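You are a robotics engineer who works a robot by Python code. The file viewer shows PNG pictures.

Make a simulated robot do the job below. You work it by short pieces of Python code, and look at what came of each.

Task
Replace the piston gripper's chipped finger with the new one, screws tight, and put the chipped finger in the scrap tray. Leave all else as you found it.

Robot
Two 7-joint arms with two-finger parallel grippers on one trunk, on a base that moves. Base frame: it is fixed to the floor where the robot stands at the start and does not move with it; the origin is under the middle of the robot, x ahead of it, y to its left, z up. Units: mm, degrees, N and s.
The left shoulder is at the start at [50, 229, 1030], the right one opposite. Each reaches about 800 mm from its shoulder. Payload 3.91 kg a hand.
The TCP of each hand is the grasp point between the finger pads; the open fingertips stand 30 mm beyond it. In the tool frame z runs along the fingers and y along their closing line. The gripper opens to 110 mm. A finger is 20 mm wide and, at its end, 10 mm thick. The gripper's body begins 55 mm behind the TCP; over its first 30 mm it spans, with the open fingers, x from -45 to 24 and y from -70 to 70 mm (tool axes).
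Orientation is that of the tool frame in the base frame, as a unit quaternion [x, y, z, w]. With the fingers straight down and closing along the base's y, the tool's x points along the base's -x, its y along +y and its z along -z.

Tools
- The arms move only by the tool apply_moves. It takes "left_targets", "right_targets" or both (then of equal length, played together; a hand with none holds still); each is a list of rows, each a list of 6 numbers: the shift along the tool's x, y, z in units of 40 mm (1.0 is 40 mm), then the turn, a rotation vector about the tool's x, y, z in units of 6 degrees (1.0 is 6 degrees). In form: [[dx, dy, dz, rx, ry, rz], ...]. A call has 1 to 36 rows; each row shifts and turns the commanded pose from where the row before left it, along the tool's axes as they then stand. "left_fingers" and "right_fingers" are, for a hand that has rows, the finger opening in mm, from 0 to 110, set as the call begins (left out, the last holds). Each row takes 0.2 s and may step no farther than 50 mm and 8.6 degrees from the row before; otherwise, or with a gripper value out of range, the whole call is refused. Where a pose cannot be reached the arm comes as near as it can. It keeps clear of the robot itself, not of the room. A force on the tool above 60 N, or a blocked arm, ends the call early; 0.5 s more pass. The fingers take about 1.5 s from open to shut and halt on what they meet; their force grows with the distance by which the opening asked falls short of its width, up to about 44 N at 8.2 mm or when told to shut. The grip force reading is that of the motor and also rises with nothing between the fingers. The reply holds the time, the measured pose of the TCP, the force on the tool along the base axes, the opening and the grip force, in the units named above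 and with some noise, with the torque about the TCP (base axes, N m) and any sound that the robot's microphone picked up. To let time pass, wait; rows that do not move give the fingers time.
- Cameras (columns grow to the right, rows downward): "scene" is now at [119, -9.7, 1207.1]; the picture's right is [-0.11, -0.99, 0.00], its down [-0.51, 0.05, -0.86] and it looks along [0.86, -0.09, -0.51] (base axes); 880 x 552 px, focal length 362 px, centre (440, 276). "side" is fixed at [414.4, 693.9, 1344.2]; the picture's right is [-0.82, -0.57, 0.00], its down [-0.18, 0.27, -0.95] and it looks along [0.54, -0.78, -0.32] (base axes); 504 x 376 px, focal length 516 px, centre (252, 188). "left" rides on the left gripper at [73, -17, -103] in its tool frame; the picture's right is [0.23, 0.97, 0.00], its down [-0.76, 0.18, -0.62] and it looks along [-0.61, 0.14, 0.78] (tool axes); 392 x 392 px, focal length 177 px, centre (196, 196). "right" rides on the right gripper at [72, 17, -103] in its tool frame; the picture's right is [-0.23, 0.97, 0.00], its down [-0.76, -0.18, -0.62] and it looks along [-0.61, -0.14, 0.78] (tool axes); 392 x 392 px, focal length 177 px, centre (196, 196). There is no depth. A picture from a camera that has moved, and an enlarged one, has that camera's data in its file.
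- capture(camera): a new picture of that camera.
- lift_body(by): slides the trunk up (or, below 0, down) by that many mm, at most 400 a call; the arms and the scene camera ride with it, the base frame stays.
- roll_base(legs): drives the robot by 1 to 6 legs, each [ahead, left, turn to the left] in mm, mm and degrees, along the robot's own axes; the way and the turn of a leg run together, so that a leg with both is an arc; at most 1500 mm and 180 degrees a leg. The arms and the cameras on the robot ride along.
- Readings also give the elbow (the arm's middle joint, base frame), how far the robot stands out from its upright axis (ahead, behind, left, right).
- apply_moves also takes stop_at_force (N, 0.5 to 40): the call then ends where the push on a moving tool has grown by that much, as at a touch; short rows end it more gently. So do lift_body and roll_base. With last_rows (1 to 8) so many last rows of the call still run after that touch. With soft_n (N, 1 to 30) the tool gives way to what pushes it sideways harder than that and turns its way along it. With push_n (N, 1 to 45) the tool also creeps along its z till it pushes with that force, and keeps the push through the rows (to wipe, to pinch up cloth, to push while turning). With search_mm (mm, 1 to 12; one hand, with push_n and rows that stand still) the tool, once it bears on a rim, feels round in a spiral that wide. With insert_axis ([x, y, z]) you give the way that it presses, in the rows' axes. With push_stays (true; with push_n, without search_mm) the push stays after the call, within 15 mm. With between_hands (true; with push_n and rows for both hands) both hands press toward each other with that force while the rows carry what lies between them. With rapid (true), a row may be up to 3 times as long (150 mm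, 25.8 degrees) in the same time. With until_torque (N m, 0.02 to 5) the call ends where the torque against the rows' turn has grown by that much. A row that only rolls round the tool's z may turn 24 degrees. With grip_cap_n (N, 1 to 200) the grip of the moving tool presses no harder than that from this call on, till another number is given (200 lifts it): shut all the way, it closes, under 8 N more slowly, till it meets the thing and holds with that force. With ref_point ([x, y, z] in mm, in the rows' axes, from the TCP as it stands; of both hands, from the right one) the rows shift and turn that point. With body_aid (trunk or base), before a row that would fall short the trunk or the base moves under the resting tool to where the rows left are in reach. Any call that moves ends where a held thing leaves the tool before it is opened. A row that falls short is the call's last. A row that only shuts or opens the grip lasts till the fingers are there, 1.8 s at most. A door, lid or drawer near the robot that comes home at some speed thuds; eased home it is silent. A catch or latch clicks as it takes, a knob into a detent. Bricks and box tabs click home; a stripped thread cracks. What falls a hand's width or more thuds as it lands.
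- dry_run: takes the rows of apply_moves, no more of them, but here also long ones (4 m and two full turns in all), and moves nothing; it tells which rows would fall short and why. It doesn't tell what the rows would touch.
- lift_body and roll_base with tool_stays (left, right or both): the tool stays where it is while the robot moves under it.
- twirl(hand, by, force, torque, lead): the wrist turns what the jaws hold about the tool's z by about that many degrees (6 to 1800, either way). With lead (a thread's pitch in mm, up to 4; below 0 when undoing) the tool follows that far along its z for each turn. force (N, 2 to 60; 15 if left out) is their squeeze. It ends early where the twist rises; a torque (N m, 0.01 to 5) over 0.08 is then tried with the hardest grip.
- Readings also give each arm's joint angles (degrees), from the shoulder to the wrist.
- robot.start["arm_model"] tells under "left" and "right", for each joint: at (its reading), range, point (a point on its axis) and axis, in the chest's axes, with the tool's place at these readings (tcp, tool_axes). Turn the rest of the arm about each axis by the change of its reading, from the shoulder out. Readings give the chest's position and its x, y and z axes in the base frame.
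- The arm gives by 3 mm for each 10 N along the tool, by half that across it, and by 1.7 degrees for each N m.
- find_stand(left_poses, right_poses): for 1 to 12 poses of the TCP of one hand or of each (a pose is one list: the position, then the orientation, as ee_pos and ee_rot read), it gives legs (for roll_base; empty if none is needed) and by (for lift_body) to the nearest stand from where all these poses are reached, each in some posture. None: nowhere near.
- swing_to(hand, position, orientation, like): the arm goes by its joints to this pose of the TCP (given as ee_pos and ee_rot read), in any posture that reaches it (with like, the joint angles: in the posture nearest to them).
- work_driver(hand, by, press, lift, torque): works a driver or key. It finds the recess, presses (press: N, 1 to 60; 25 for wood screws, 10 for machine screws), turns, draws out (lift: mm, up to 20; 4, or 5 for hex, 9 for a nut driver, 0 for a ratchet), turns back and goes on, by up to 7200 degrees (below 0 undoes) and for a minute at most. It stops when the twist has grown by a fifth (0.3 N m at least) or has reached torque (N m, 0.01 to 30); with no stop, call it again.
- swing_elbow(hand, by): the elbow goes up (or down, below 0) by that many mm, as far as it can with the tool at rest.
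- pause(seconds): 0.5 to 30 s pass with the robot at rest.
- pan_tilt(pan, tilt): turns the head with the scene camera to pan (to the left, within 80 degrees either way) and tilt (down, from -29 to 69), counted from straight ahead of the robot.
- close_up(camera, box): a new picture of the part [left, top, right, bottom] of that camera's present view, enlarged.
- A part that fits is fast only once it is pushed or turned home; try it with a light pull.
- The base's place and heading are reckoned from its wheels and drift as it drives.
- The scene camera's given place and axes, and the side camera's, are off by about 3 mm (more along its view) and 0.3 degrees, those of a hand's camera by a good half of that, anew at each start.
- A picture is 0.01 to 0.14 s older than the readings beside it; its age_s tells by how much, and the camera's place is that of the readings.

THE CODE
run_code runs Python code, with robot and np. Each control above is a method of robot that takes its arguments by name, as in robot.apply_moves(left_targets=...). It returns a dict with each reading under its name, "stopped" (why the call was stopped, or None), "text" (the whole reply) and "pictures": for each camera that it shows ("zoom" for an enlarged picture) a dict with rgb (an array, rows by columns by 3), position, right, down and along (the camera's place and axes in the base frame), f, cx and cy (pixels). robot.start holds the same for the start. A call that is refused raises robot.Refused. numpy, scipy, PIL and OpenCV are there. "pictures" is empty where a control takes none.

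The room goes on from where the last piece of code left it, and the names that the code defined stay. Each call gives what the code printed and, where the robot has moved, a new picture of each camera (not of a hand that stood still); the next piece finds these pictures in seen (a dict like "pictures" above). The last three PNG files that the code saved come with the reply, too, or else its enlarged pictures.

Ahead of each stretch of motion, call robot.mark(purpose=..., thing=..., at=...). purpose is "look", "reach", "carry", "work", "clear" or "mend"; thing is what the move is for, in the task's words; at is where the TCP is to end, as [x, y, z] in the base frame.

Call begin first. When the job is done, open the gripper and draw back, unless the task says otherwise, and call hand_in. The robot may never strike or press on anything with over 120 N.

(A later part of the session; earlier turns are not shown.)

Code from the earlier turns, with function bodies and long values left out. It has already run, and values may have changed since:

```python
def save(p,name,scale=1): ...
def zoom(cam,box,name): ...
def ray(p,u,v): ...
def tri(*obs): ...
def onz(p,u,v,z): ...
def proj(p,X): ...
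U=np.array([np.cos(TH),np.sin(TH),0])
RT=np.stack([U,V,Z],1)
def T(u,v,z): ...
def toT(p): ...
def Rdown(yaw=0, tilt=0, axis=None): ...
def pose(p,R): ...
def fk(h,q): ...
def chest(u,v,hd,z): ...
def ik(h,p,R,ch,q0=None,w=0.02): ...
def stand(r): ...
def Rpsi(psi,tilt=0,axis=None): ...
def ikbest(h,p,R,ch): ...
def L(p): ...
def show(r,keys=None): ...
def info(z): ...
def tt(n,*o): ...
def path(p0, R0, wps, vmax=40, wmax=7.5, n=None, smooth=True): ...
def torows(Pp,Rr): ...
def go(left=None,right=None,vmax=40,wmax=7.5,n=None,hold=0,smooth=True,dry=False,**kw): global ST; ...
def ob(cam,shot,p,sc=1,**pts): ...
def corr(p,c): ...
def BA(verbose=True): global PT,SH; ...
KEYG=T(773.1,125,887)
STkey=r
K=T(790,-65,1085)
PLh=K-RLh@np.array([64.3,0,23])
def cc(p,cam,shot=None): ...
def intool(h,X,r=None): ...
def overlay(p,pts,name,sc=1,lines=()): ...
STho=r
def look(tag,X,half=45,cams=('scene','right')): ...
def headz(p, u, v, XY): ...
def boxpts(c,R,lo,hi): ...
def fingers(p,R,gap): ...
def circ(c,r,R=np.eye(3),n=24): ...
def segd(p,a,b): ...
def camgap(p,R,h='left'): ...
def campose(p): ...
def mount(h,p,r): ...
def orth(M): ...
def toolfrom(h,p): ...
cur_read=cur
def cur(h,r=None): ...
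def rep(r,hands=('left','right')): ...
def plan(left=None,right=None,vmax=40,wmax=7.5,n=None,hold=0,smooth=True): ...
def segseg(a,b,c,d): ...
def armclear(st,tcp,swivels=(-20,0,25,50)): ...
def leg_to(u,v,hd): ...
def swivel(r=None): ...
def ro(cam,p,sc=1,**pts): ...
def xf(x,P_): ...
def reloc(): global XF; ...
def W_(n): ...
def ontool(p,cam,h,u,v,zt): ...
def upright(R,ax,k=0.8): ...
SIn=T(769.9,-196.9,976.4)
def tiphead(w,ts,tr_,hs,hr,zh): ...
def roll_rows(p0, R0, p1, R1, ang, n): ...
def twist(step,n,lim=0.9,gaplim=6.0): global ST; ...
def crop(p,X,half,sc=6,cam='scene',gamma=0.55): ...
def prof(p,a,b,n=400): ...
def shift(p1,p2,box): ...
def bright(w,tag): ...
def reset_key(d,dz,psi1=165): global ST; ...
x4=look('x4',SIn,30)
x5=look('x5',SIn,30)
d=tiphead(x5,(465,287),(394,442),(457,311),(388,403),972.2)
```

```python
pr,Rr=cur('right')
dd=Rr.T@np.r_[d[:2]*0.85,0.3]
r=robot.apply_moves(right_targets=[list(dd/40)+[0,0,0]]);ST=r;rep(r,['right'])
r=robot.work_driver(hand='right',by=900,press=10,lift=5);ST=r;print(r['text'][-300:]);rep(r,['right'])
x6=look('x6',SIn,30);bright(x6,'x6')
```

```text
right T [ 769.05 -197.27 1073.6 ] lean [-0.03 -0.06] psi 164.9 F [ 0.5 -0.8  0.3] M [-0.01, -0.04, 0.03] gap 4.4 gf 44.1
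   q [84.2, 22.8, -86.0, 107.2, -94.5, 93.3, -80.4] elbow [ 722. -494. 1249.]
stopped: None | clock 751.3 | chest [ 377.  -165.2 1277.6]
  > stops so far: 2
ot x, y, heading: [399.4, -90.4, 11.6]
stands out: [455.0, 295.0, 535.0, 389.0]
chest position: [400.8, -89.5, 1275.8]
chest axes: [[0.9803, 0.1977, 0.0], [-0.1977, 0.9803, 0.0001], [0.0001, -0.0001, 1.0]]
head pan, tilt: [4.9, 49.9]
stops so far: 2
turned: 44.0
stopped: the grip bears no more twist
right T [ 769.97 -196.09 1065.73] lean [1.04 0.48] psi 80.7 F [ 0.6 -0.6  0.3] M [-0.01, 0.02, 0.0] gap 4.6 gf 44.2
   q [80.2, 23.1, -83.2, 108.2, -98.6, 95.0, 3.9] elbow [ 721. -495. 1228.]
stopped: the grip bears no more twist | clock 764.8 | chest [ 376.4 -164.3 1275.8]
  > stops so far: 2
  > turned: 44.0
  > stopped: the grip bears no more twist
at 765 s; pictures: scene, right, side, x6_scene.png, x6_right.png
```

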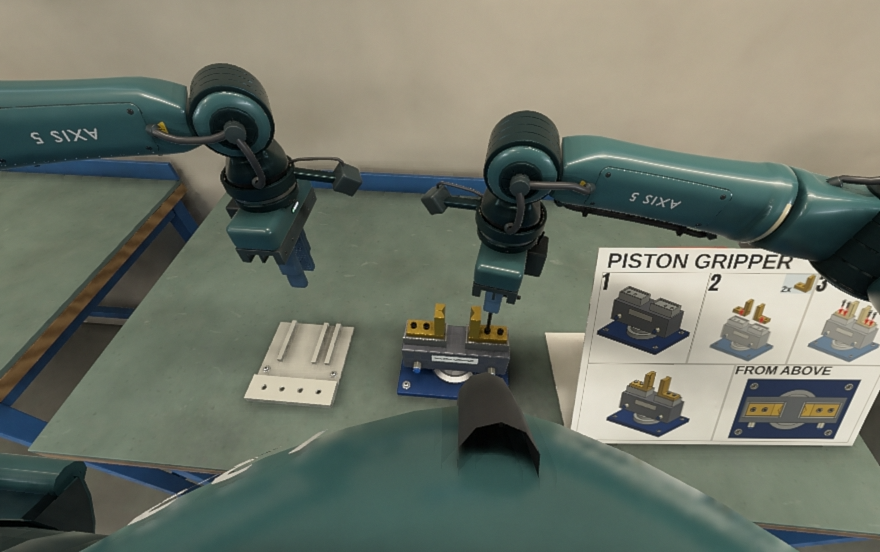

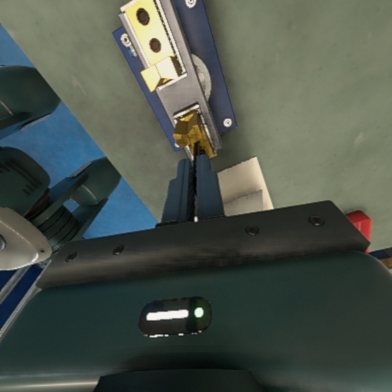

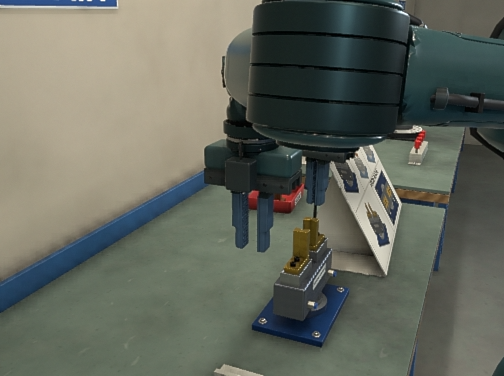

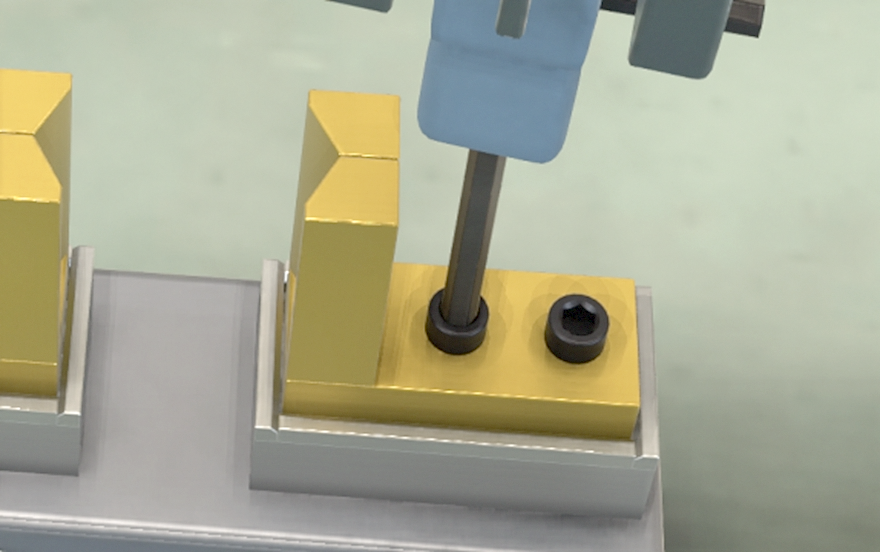

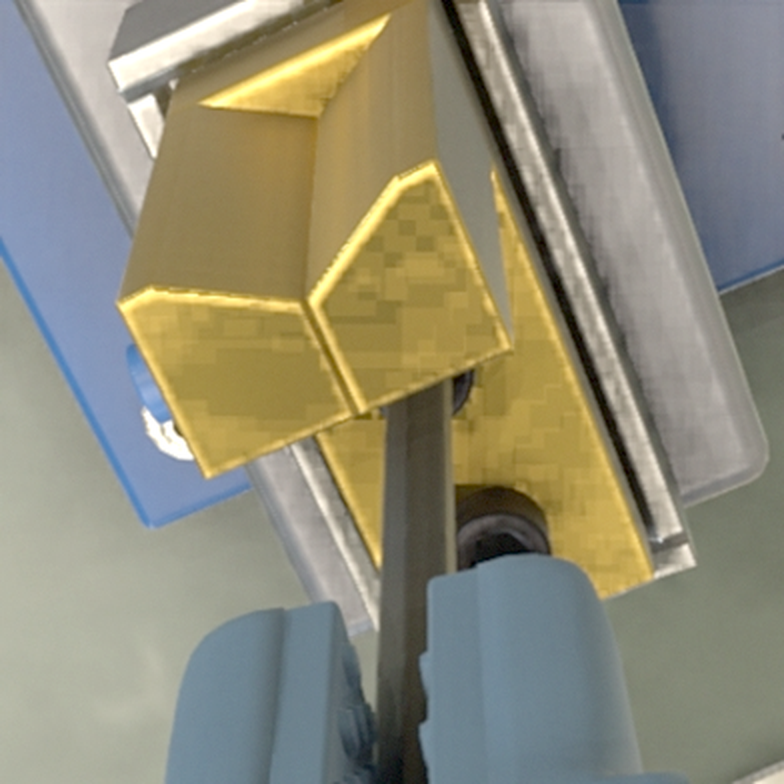

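```python
robot.mark(purpose='work',thing='tighten the inner screw',at=L(T(770,-196,1065.7)))
tot=twist(5,6,0.44,6.0)
x7=look('x7',SIn,30);bright(x7,'x7')
```

```text
5 psi 76.1 M [-0.07, 0.09, 0.35] F [0.8, 0.3, -0.2] gap 4.6 gf 43.6 None []
10 psi 70.8 M [-0.07, 0.17, 0.32] F [-1.9, 0.5, 0.3] gap 4.7 gf 43.8 None []
15 psi 65.8 M [-0.1, 0.18, 0.39] F [0.1, 1.9, 0.3] gap 4.7 gf 44.0 None []
20 psi 60.8 M [-0.06, 0.17, 0.36] F [0.1, 1.6, 0.3] gap 4.7 gf 43.4 None []
25 psi 55.8 M [-0.09, 0.21, 0.44] F [1.0, 1.1, 0.2] gap 4.7 gf 43.9 None []
30 psi 51.0 M [-0.08, 0.19, 0.42] F [0.6, 0.5, 1.2] gap 4.6 gf 43.9 None []
at 769 s; pictures: scene, right, side, x7_scene.png, x7_right.png
```

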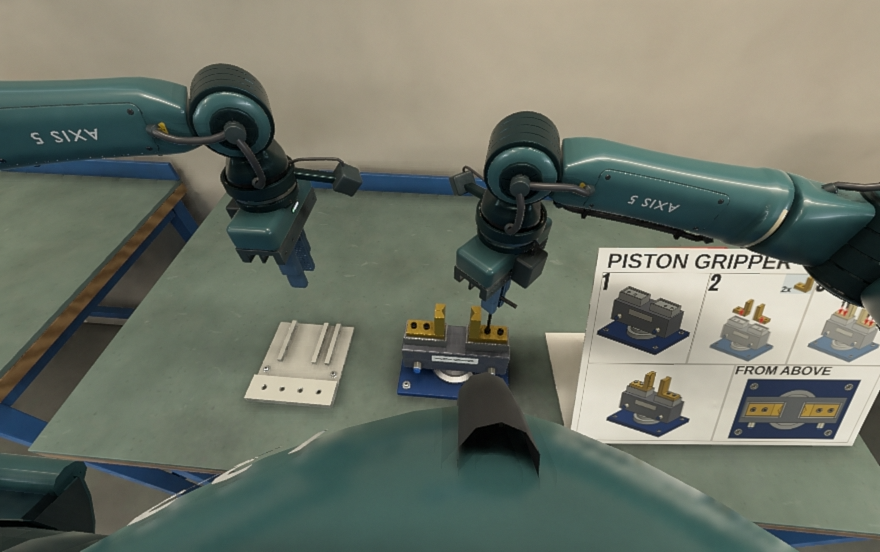

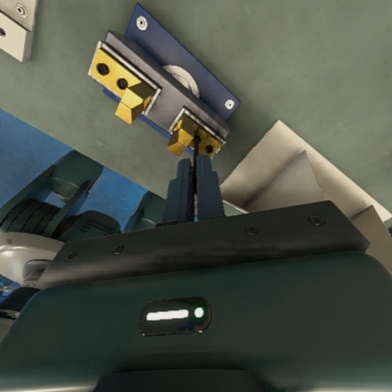

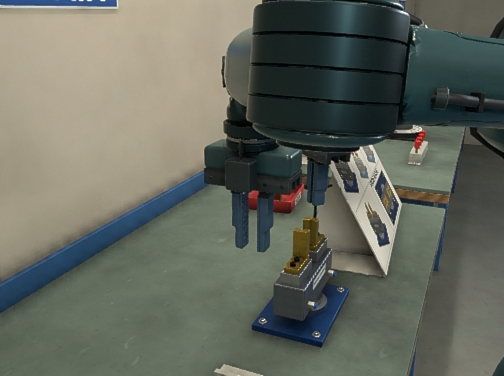

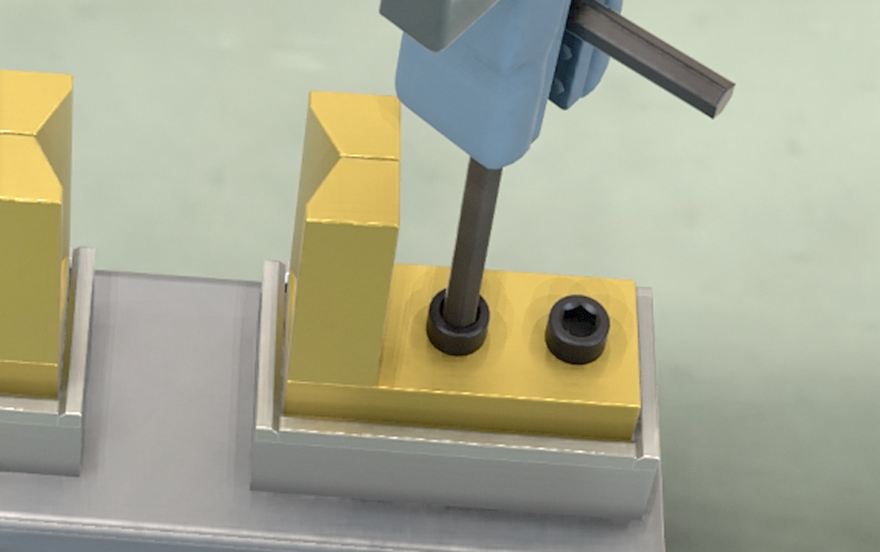

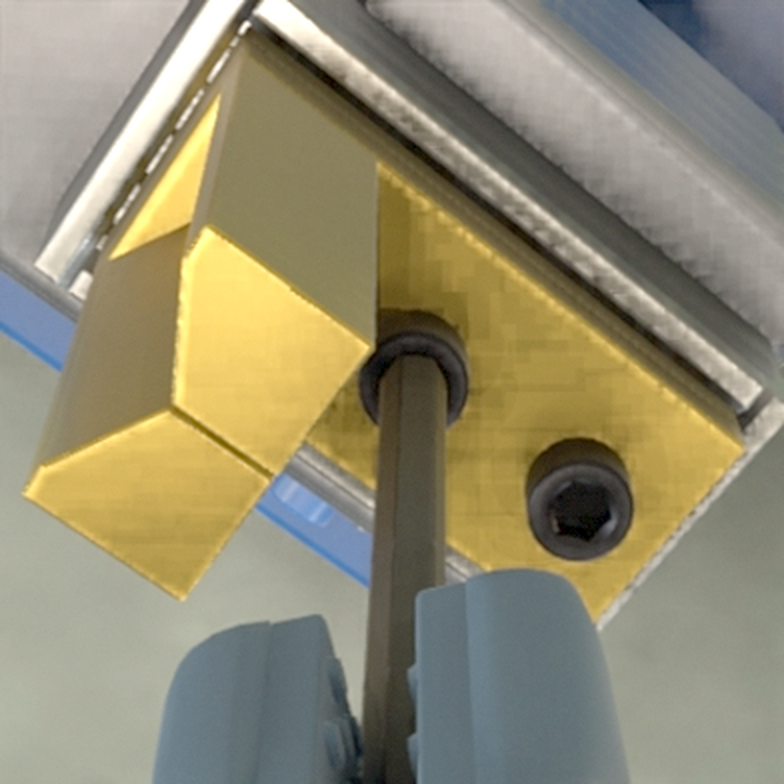

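```python
tot=twist(5,2,0.5,6.0)
for i in range(5):
    twist(-2.5,1)
    if abs(ST['right_ft_torque'][2])<0.07: break
rep(ST,['right'])
```

```text
5 psi 45.6 M [0.05, 0.2, 0.3] F [-1.2, 1.4, 0.6] gap 4.6 gf 44.4 None []
10 psi 40.8 M [0.01, 0.24, 0.49] F [0.5, 2.8, -0.2] gap 4.7 gf 44.0 None []
-2.5 psi 42.9 M [0.1, 0.09, 0.21] F [-0.2, 2.4, 0.1] gap 4.6 gf 43.9 None []
-2.5 psi 45.0 M [0.05, 0.03, 0.04] F [0.1, 1.2, -0.4] gap 4.4 gf 44.3 None []
right T [ 769.92 -196.6  1066.03] lean [1.23 0.52] psi 45.1 F [ 0.3  1.2 -0.4] M [0.05, 0.03, 0.04] gap 4.4 gf 44.3
   q [78.6, 22.9, -81.5, 108.2, -100.0, 96.4, 39.3] elbow [ 717. -493. 1222.]
stopped: None | clock 772.2 | chest [ 376.4 -164.2 1276. ]
  > stops so far: 2
at 772 s; pictures: scene, right, side
```

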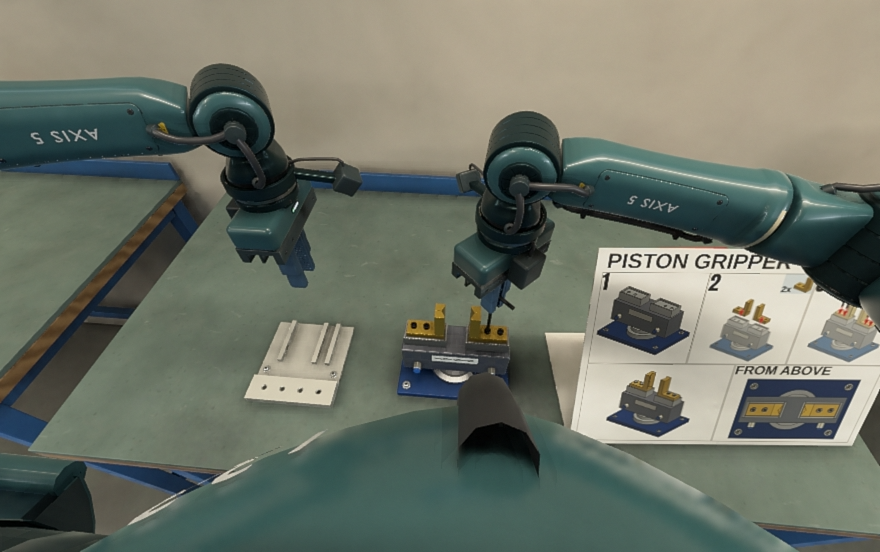

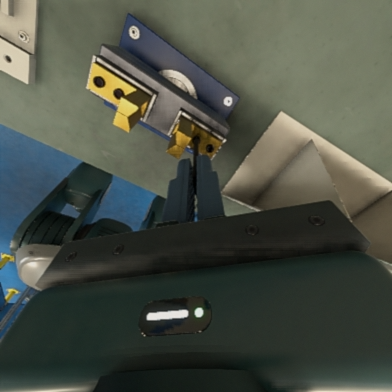

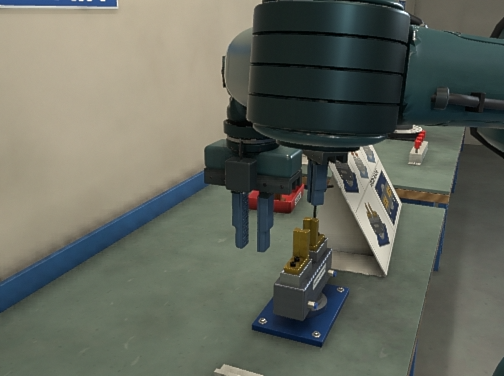

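```python
robot.mark(purpose='clear',thing='hex key out of the inner screw',at=L(T(770,-196.5,1080)))
r=robot.apply_moves(right_targets=[[0,0,-3.5/40,0,0,0]]*4,stop_at_force=8);ST=r;rep(r,['right'])
x8=look('x8',SIn,30);bright(x8,'x8')
```

```text
right T [ 770.37 -196.21 1066.75] lean [1.16 0.44] psi 45.6 F [ 0.4 -0.4  1.5] M [0.02, 0.02, -0.02] gap 4.2 gf 44.7
   q [78.7, 22.8, -81.4, 108.2, -99.8, 96.5, 38.8] elbow [ 717. -493. 1222.]
stopped: stopped in row 3 (right hand): the force on the tool changed by as much as was asked; the commanded pose now lies on the row's line, as far along as the tool got | clock 773.3 | chest [ 376.4 -164.2 1276.1]
  > stops so far: 2
  > stopped in row 3 (right hand): the force on the tool changed by as much as was asked; the commanded pose now lies on the row's line, as far along as the tool got
at 773 s; pictures: scene, side, x8_scene.png, x8_right.png
```

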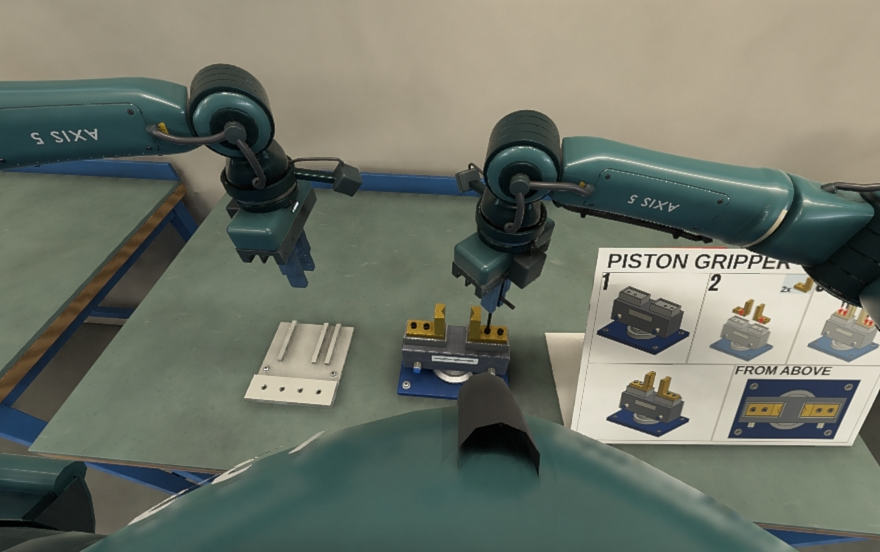

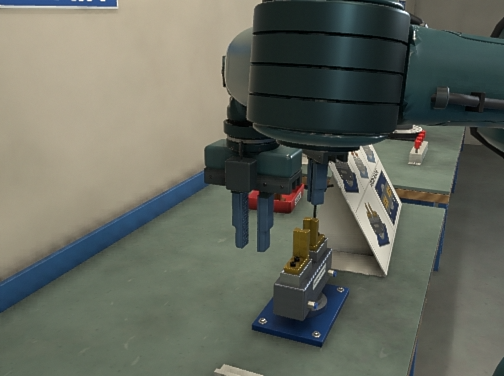

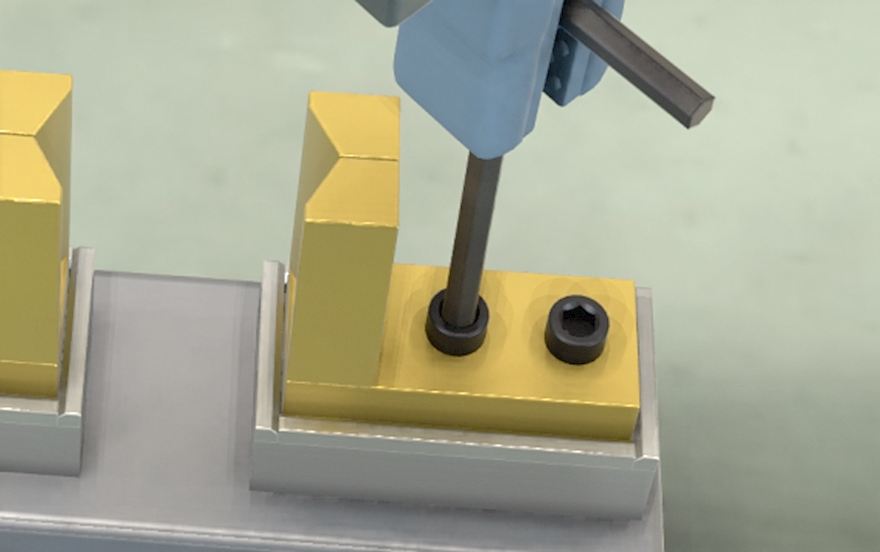

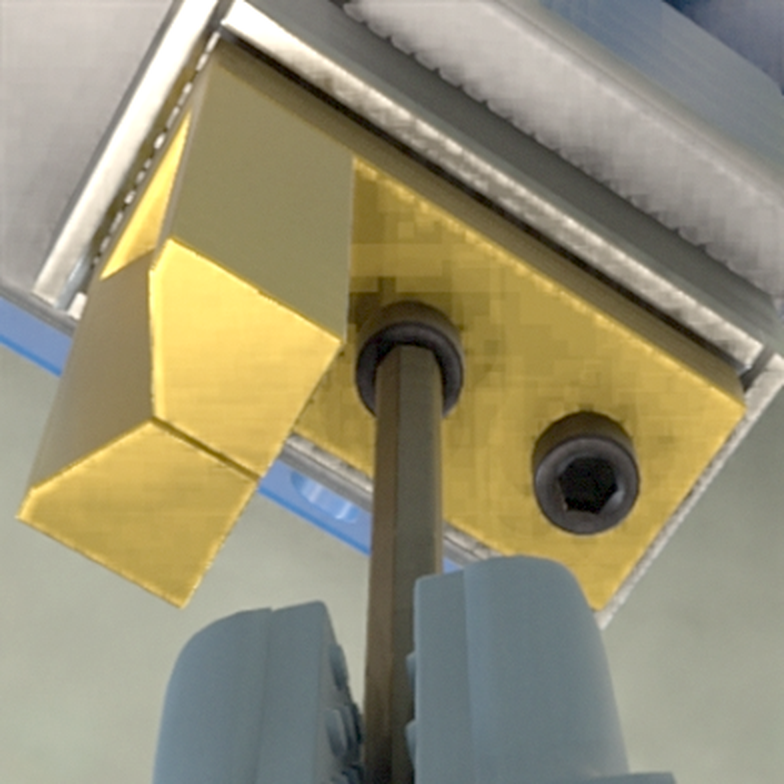

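```python
robot.mark(purpose='clear',thing='hex key out of the inner screw',at=L(T(770,-196.5,1080)))
twist(-2,1)
r=robot.apply_moves(right_targets=[[0,0,-3.5/40,0,0,0]]*4,stop_at_force=8);ST=r;rep(r,['right'])
x8=look('x8',SIn,30);bright(x8,'x8')
```

```text
-2 psi 47.6 M [0.06, -0.07, 0.02] F [1.4, 1.8, 1.0] gap 4.2 gf 44.1 None []
right T [ 769.36 -196.68 1078.6 ] lean [0.97 0.25] psi 47.4 F [ 0.2  0.2 -0.5] M [0.01, 0.0, 0.02] gap 4.2 gf 44.2
   q [80.1, 22.6, -80.5, 108.2, -98.0, 97.9, 37.2] elbow [ 719. -491. 1231.]
stopped: None | clock 775.0 | chest [ 376.3 -164.3 1276. ]
  > stops so far: 2
at 775 s; pictures: scene, right, side, x8_scene.png, x8_right.png
```

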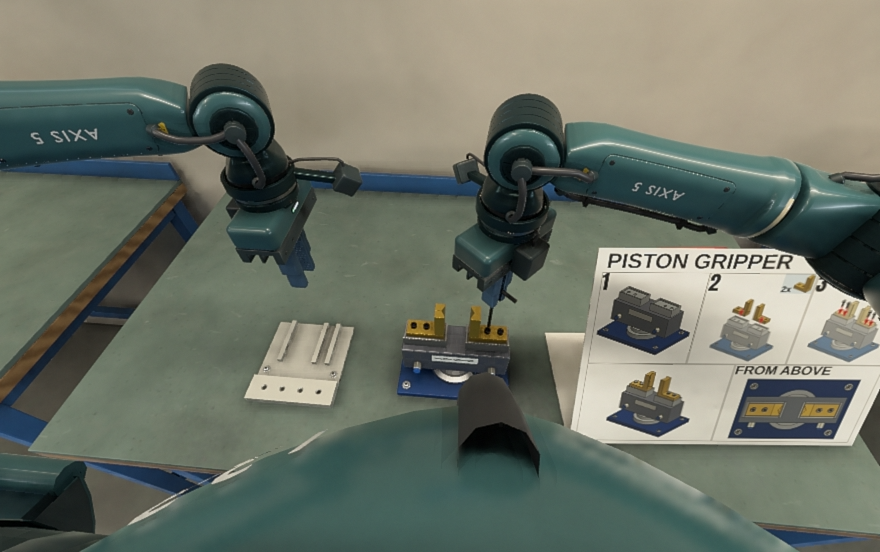

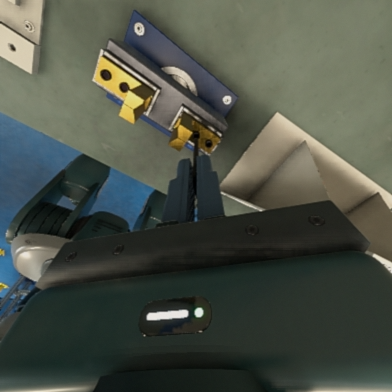

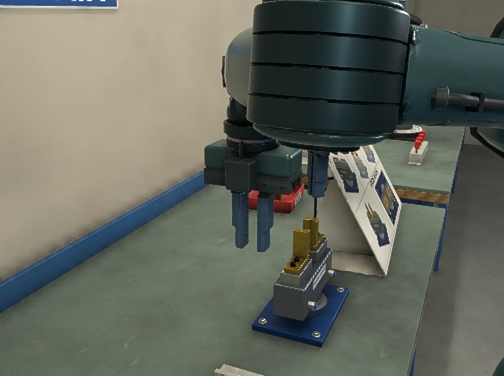

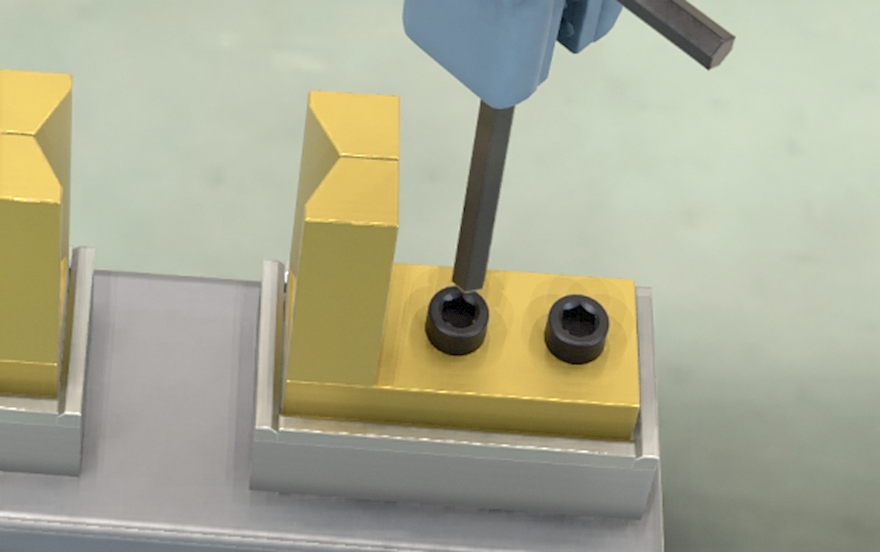

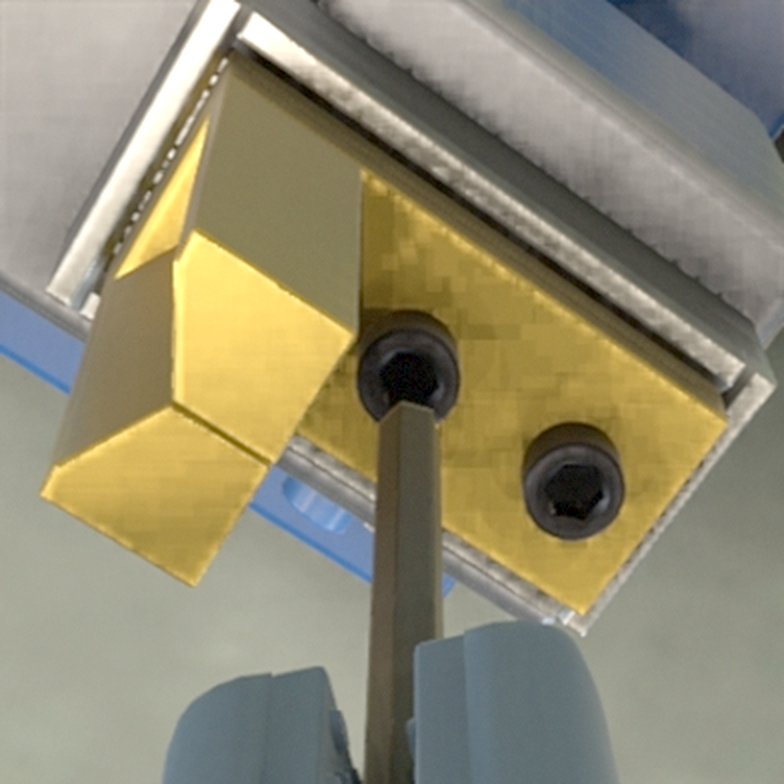

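```python
print(K,PLh,toT(PLh),KEYG,toT(KEYG),XF)
print({k:np.round(v,1) for k,v in PT.items()})
y1=zoom('scene',[395,290,520,370],'y1.png')
y2=zoom('scene',[460,270,540,340],'y2.png')
y3=zoom('side',[270,170,360,290],'y3.png')
```

```text
[ 787.89   86.93 1085.  ] [ 776.11  147.53 1055.8 ] [ 790.     -3.27 1055.8 ] [735.04 270.22 887.  ] [773.1 125.  887. ] [1.22 1.51 0.57]
{'bL': array([688. , 302.2, 856.7]), 'bR': array([710.1, 187.7, 857.2]), 'blkBR': array([697.3, 173.2, 861.7]), 'blkFR': array([658.3, 165.5, 861.3]), 'cBI': array([ 797.8,  -19.6, 1012.3]), 'cBO': array([ 800.3,  -33. , 1012.6]), 'fBO': array([808.5, -74.1, 966.4]), 'fFO': array([785.5, -78.4, 966.4]), 'h1': array([672.9, 193.9, 861.8]), 'h2': array([667.2, 223.4, 861.9]), 'h3': array([661.5, 252.9, 861.9]), 'h4': array([655.8, 282.4, 861.8]), 'hI': array([791.5, -48.1, 966.6]), 'hO': array([795.1, -66.8, 966.6]), 'k5': array([738.4, 253. , 866.4]), 'ksh': array([779.4, 215. , 864. ]), 'kshA': array([ 820.6,   92.7, 1084.2]), 'ktip': array([729.1, 299.8, 864.1]), 'lI': array([774.4,  40.2, 971.8]), 'lO': array([771. ,  58.7, 971.9]), 'nA': array([1018.5,  327.1,  905.7]), 'nB': array([1005.8,  307.1,  906.1]), 'nC': array([1017.5,  300. ,  905.9]), 'nD': array([1029.9,  320. ,  906. ]), 'nE': array([1005.7,  307.1,  860.4]), 'nF': array([1005.9,  307.1,  848.9]), 'pBL': array([778.7, 332.1, 851.3]), 'pBR': array([805.6, 194.9, 851.4]), 'rBR': array([814.1, -77.6, 956.9]), 'rFL': array([769.7, -21. , 958.9]), 'rFR': array([782.4, -83.6, 957.8]), 'rib1': array([706.8, 287. , 860.1]), 'rib2': array([718.2, 228. , 860.2]), 'rib3': array([722.5, 205.3, 860.2]), 'sI': array([791.5, -48.1, 971.9]), 'sI5': array([791.6, -48.4, 976.8]), 'sO': array([795.1, -66.5, 972. ]), 'sO4': array([795. , -66.6, 973.5]),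 'sO5': array([795.1, -66.9, 976.8]), 't1': array([ 768.5,   11.6, 1011.9]), 't2': array([ 765.5,   24.9, 1011.8]), 't3': array([ 788.7,   29.5, 1011.4]), 't4': array([ 791.2,   16. , 1011.8]), 'tI': array([791.7, -48.2, 954.1]), 'tO': array([795.5, -67. , 953.9]), 'tipA': array([795.7, -67.1, 980. ]), 'tipB': array([795.1, -67.6, 978.9])}
at 775 s; pictures: y1.png, y2.png, y3.png
```

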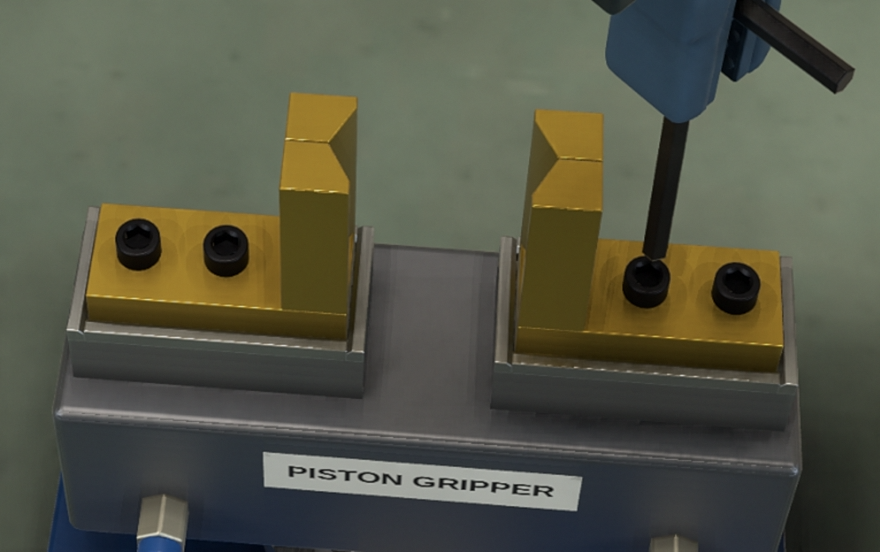

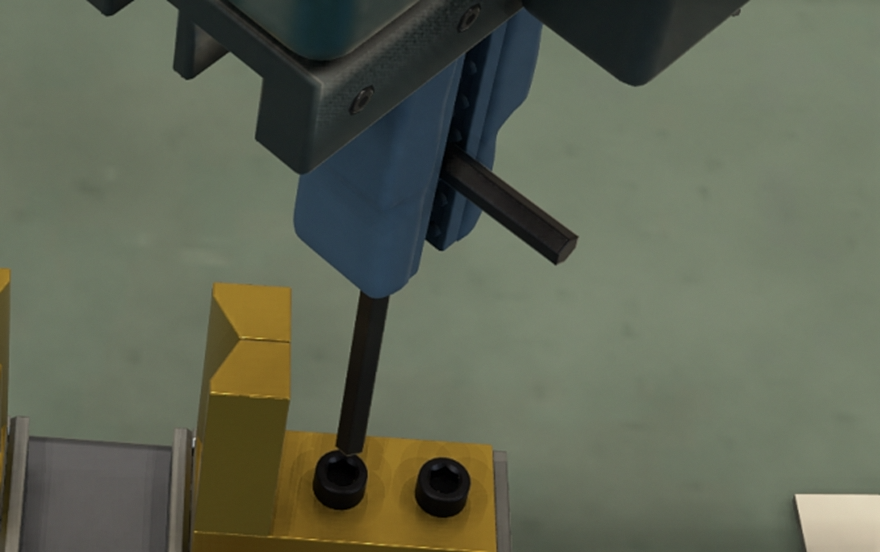

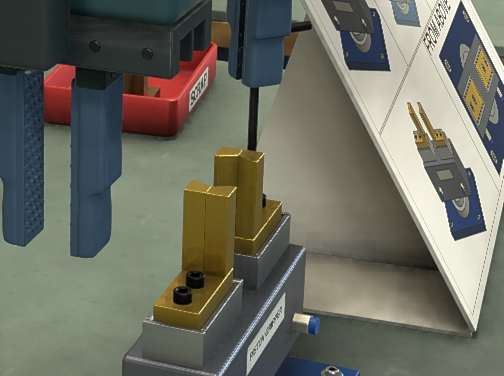

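```python
a=cc(x8['scene'],'scene');b=cc(x8['right'],'right');pr,Rr=toolfrom('right',x8['right'])
t,e=tri((a,470,277),(b,408/2,432/2));print('tip',Rr.T@(t-pr),e)
# short arm end on the plane y_tool=0
o,d=ray(cc(y2,'scene'),567,249);o_=Rr.T@(o-pr);d_=Rr.T@d
for yy in (-1,0,1): print('short end',o_+d_*(yy-o_[1])/d_[1])
o,d=ray(cc(y2,'scene'),350,445);o_=Rr.T@(o-pr);d_=Rr.T@d
for yy in (-1,0,1): print('tip',o_+d_*(yy-o_[1])/d_[1])
print('old', [np.round(toT(W_(n)),1) for n in ('ktip','k5','ksh','rib1','rib2','rib3','pBL','pBR','h1','h4','blkBR','blkFR')])
for nm,S in (('STkey',STkey),('STho',STho)):
    for h in ('left','right'):
        p,R=cur_read(h,S);print(nm,h,toT(p),np.round(RT.T@R if RT.shape==(3,3) else R,3).tolist(),S[h+'_finger_gap'],S[h+'_joint angles'])
print(RT)
```

```text
tip [-1.52  0.04 96.54] [0.54, 0.54]
short end [-33.82  -1.     0.5 ]
short end [-33.29   0.     2.  ]
short end [-32.76   1.     3.5 ]
tip [-2.63 -1.   94.83]
tip [-1.97  0.   96.73]
tip [-1.3   1.   98.63]
old [array([771.8, 156.5, 864.1]), array([772.5, 108.7, 866.4]), array([806.,  64., 864.]), array([747.6, 147.9, 860.1]), array([748.1,  87.8, 860.2]), array([748.2,  64.7, 860.2]), array([826.5, 179.2, 851.3]), array([828.1,  39.4, 851.4]), array([697.5,  62.5, 861.8]), array([696.6, 152.6, 861.8]), array([717.7,  37.7, 861.7]), array([678. ,  37.2, 861.3])]
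STkey left [774.38 126.57 887.4 ] [[-0.001, -1.0, 0.004], [-1.0, 0.001, -0.005], [0.005, -0.004, -1.0]] 4.4 [107.3, 56.9, -120.9, 115.4, -88.4, 71.0, -34.4]
STkey right [ 756.05 -285.3  1297.2 ] [[-1.0, -0.0, 0.0], [-0.0, 1.0, 0.0], [0.0, 0.0, -1.0]] 110.1 [142.0, 29.9, -98.1, 78.8, -47.4, 115.4, -124.5]
STho left [ 789.69   -5.89 1056.3 ] [[0.001, -1.0, 0.001], [-0.712, -0.001, -0.702], [0.702, -0.0, -0.712]] 4.6 [107.4, 58.3, -99.9, 111.1, -48.9, 57.5, -46.7]
STho right [ 789.88  -63.07 1084.3 ] [[-1.0, -0.0, -0.003], [-0.002, 0.705, 0.709], [0.002, 0.709, -0.705]] 4.0 [111.7, 26.7, -99.9, 102.2, -53.8, 43.8, -114.7]
[[ 0.98 -0.19  0.  ]
 [ 0.19  0.98  0.  ]
 [ 0.    0.    1.  ]]
at 775 s; pictures: none, as the robot has not moved
```

```python
TIP=np.array([-1.7,0,96.6]);CRN=np.array([-0.3,0,3.5])
dk=(TIP-CRN)/np.linalg.norm(TIP-CRN)
RLb=Rpsi(270,-45,U);PLb=T(785,-5,1060)
# key frame in right tool: z along the key, x opposite the short arm
Kr=np.stack([np.cross([0,1.,0],dk),[0,1.,0],dk],1)
RRb=Rpsi(180,45,U)@Kr.T
PRb=PLb+RLb@np.array([62,0,21.0])-RRb@CRN
print(toT(PRb),RLb.T@(PRb+RRb@TIP-PLb),RLb.T@(PRb+RRb@np.array([-33.3,0,2.5])-PLb))
PLpre=PLb-RLb[:,2]*35
WRb=[(T(769.4,-196.7,1138),Rpsi(95)),(PRb,RRb)];WLb=[(PLpre,RLb)]
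go(left=WLb,right=WRb,dry=True)
N=len(path(*cur('right'),WRb)[0])-1
Pp,Rq=path(*cur('right'),WRb,n=N);Pl_,Rl_=path(*cur('left'),WLb,n=N)
for i in range(N+1):
    tp=Pp[i]+Rq[i]@TIP;cr=Pp[i]+Rq[i]@np.array([72,17,-103]);cl=Pl_[i]+Rl_[i]@np.array([73,-17,-103])
    print(i,toT(tp).round(0),'tip in left',(Rl_[i].T@(tp-Pl_[i])).round(0),'cam-cam %.0f'%np.linalg.norm(cr-cl),'lcam in right',(Rq[i].T@(cl-Pp[i])).round(0))
print(chest(STkey)[0] if isinstance(chest(STkey),tuple) else chest(STkey), STkey['chest position'] if 'chest position' in STkey else [k for k in STkey])
```

```text
[ 784.75  -66.17 1091.47] [-31.11   0.    21.  ] [ 62.5  -33.01  21.  ]
21 rows: every row is in reach
0 [ 770. -198.  982.] tip in left [253.   7. 109.] cam-cam 143 lcam in right [ 148. -103. -115.]
1 [ 770. -198.  987.] tip in left [250.   8. 108.] cam-cam 140 lcam in right [ 154.  -96. -111.]
2 [ 770. -198.  994.] tip in left [245.   8. 109.] cam-cam 134 lcam in right [ 165.  -80. -106.]
3 [ 770. -198. 1002.] tip in left [240.   8. 110.] cam-cam 129 lcam in right [ 176.  -59. -100.]
4 [ 770. -198. 1012.] tip in left [235.   9. 110.] cam-cam 125 lcam in right [185. -37. -93.]
5 [ 770. -198. 1021.] tip in left [230.   9. 110.] cam-cam 124 lcam in right [191. -13. -86.]
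6 [ 770. -198. 1030.] tip in left [226.  10. 109.] cam-cam 124 lcam in right [194.  11. -79.]
7 [ 770. -197. 1037.] tip in left [220.  10. 111.] cam-cam 124 lcam in right [192.  35. -74.]
8 [ 774. -187. 1038.] tip in left [205.   6. 114.] cam-cam 126 lcam in right [186.  59. -67.]
9 [ 778. -172. 1036.] tip in left [184.   2. 119.] cam-cam 128 lcam in right [175.  80. -59.]
10 [ 783. -156. 1033.] tip in left [161.  -2. 122.] cam-cam 131 lcam in right [162.  98. -53.]
11 [ 786. -140. 1031.] tip in left [139.  -5. 123.] cam-cam 136 lcam in right [147. 115. -46.]
12 [ 789. -124. 1029.] tip in left [117.  -8. 122.] cam-cam 142 lcam in right [131. 129. -40.]
13 [ 791. -108. 1027.] tip in left [ 96. -10. 120.] cam-cam 148 lcam in right [114. 141. -33.]
14 [ 793.  -92. 1026.] tip in left [ 75. -11. 115.] cam-cam 155 lcam in right [ 96. 150. -28.]
15 [ 793.  -76. 1025.] tip in left [ 55. -11. 109.] cam-cam 162 lcam in right [ 77. 158. -22.]
16 [ 793.  -60. 1024.] tip in left [ 36. -10. 101.] cam-cam 169 lcam in right [ 59. 162. -18.]
17 [ 792.  -45. 1024.] tip in left [18. -9. 92.] cam-cam 175 lcam in right [ 40. 165. -14.]
18 [ 791.  -30. 1024.] tip in left [ 1. -7. 82.] cam-cam 182 lcam in right [ 22. 165. -11.]
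19 [ 789.  -16. 1024.] tip in left [-13.  -4.  71.] cam-cam 187 lcam in right [  4. 164.  -9.]
20 [ 786.   -4. 1024.] tip in left [-25.  -1.  61.] cam-cam 192 lcam in right [-11. 161.  -7.]
21 [ 785.    2. 1023.] tip in left [-31.   0.  56.] cam-cam 193 lcam in right [-17. 159.  -8.]
Traceback (most recent call last):
  File "code123", line 17, in <module>
    print(chest(STkey)[0] if isinstance(chest(STkey),tuple) else chest(STkey), STkey['chest position'] if 'chest position' in STkey else [k for k in STkey])
                                        ~~~~~^^^^^^^
TypeError: chest() missing 3 required positional arguments: 'v', 'hd', and 'z'
at 775 s; pictures: scene, side
```

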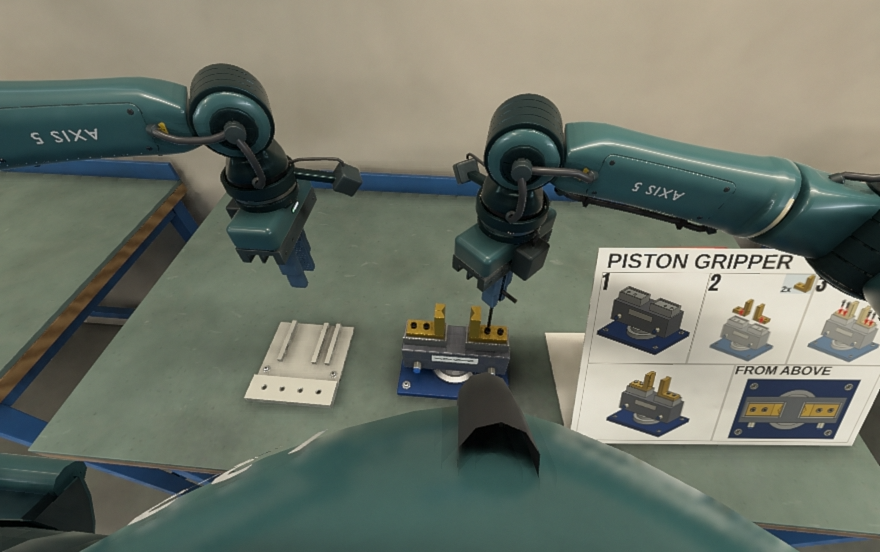

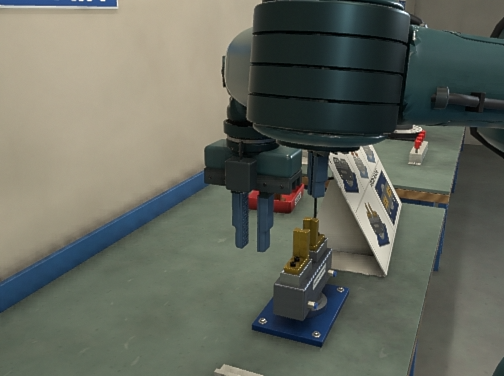

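```python
robot.mark(purpose='carry',thing='hex key to the left hand',at=L(PRb))
r=go(left=WLb,right=WRb,left_fingers=20)
pr,Rr=cur('right');KM=pr+Rr@np.array([-1,0,60.])
y4=look('y4',KM,45,cams=('scene','left','right'));bright(y4,'y4')
```

```text
left T [ 783.82   19.65 1083.35] lean [  0.03 -40.51] psi 270.0 F [-0.2  0.9 -0.6] M [0.0, -0.04, 0.0] gap 20.0 gf 0.0
   q [83.4, 67.9, -93.3, 111.9, -57.3, 54.5, -61.0] elbow [ 559.  346. 1261.]
right T [ 783.15  -66.95 1091.38] lean [-0.83 40.87] psi 180.7 F [-0.3 -0.6 -0.8] M [0.01, 0.0, 0.02] gap 4.2 gf 43.8
   q [70.1, 21.8, -76.3, 103.3, -95.7, 55.5, -104.9] elbow [ 707. -490. 1184.]
stopped: None | clock 779.7 | chest [ 376.8 -165.  1278.8]
  > stops so far: 2
at 780 s; pictures: scene, right, left, side, y4_scene.png, y4_left.png, y4_right.png
```

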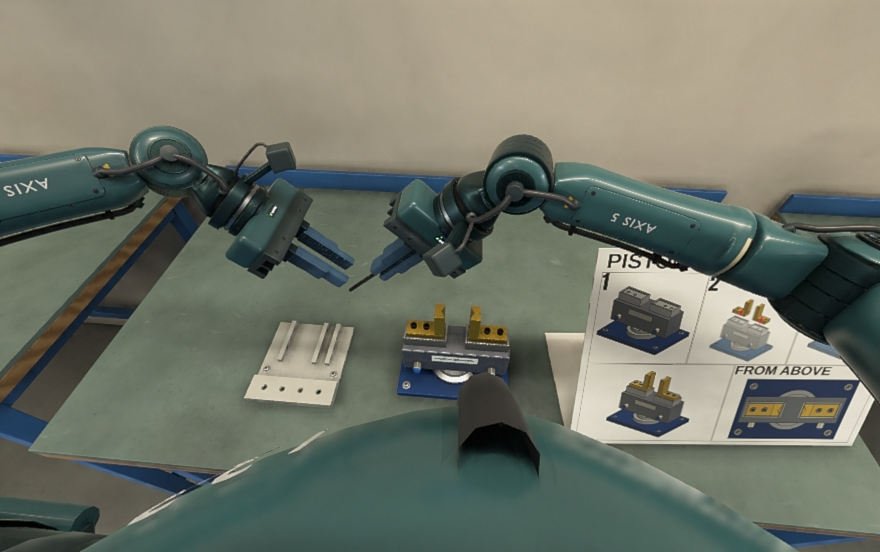

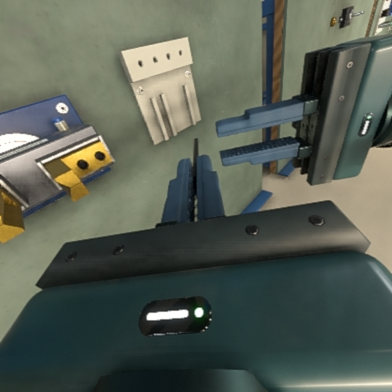

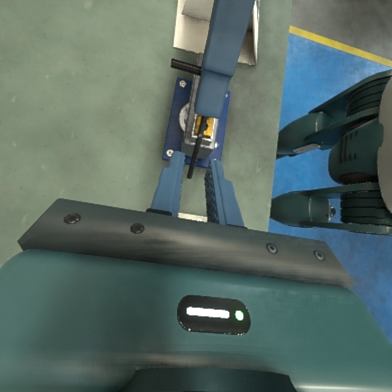

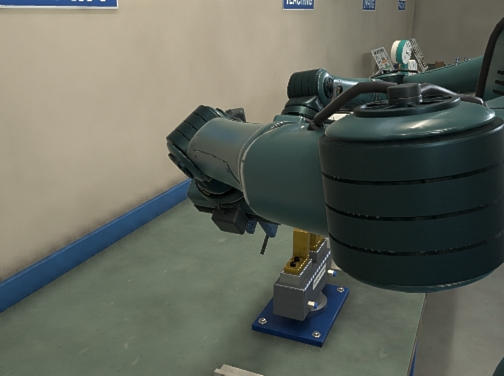

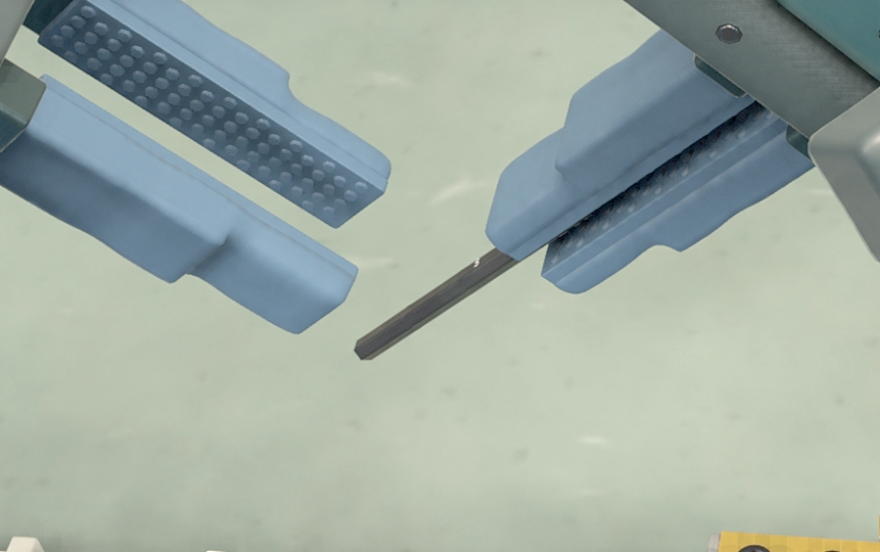

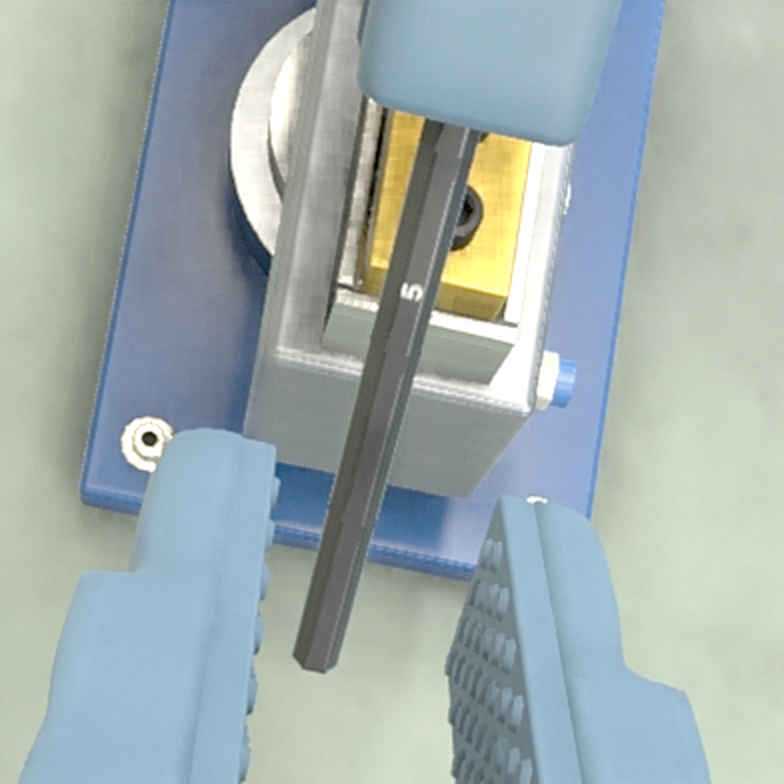

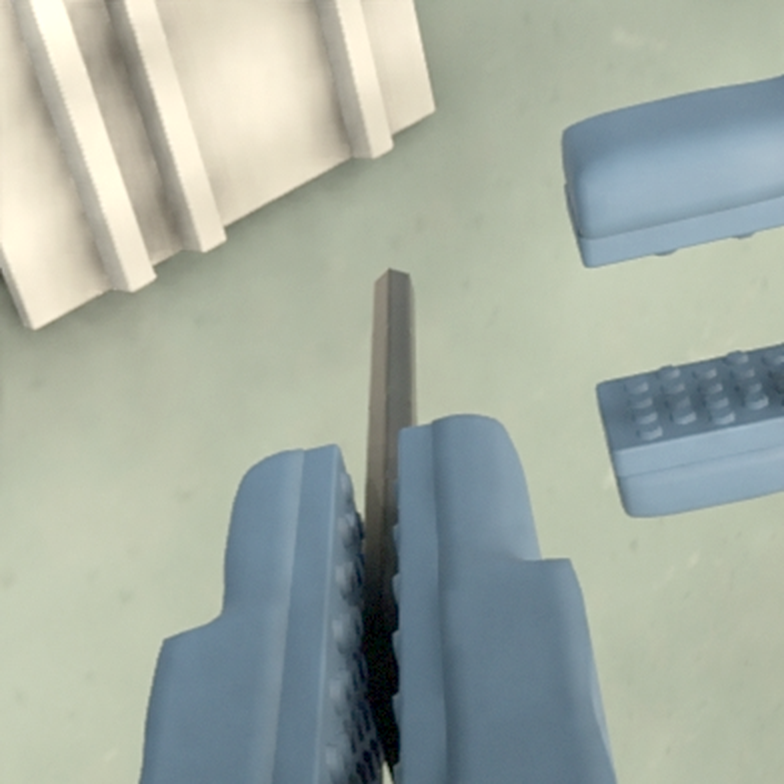

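```python
a=cc(y4['scene'],'scene');b=cc(y4['left'],'left');c=cc(y4['right'],'right')
pl,Rl=toolfrom('left',y4['left']);pr,Rr=toolfrom('right',y4['right'])
for o in [((a,362,349),(b,158,328.5)),((c,196.5,143.5),(b,158,328.5)),((a,362,349),(b,158,328.5),(c,196.5,143.5))]:
    t,e=tri(*o);print('tip in left',Rl.T@(t-pl),'in right',Rr.T@(t-pr),e)
t,e=tri((a,477,262),(b,206,145.5));print('5 in left',Rl.T@(t-pl),'in right',Rr.T@(t-pr),e)
print('model tip',Rl.T@(pr+Rr@TIP-pl),'corner',Rl.T@(pr+Rr@CRN-pl))
for zt in (55,56,57):
    print(zt,ontool(y4['left'],'left','left',158,328.5,zt),ontool(y4['left'],'left','left',449/2,130/2,zt))
print(ontool(y4['left'],'left','left',276/2,447/2,30),ontool(y4['left'],'left','left',502/2,498/2,30))
```

```text
tip in left [-27.25   0.34  53.59] in right [-1.7   1.12 94.17] [0.31, 0.31]
tip in left [-28.37   0.89  55.27] in right [-1.16 -0.56 95.28] [0.62, 0.62]
tip in left [-27.9    0.68  54.45] in right [-1.37  0.26 94.82] [0.95, 0.54, 1.12]
5 in left [19.44  0.4  51.9 ] in right [-1.    3.22 47.5 ] [0.02, 0.02]
model tip [-29.69   0.37  54.69] corner [63.42  0.48 55.51]
55 [-27.86   0.29  55.  ] [34.47  0.38 55.  ]
56 [-28.5   0.4  56. ] [34.22  0.49 56.  ]
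57 [-29.14   0.51  57.  ] [33.97  0.6  57.  ]
[ 10.04 -10.8   30.  ] [ 9.8  11.17 30.  ]
at 780 s; pictures: none, as the robot has not moved
```

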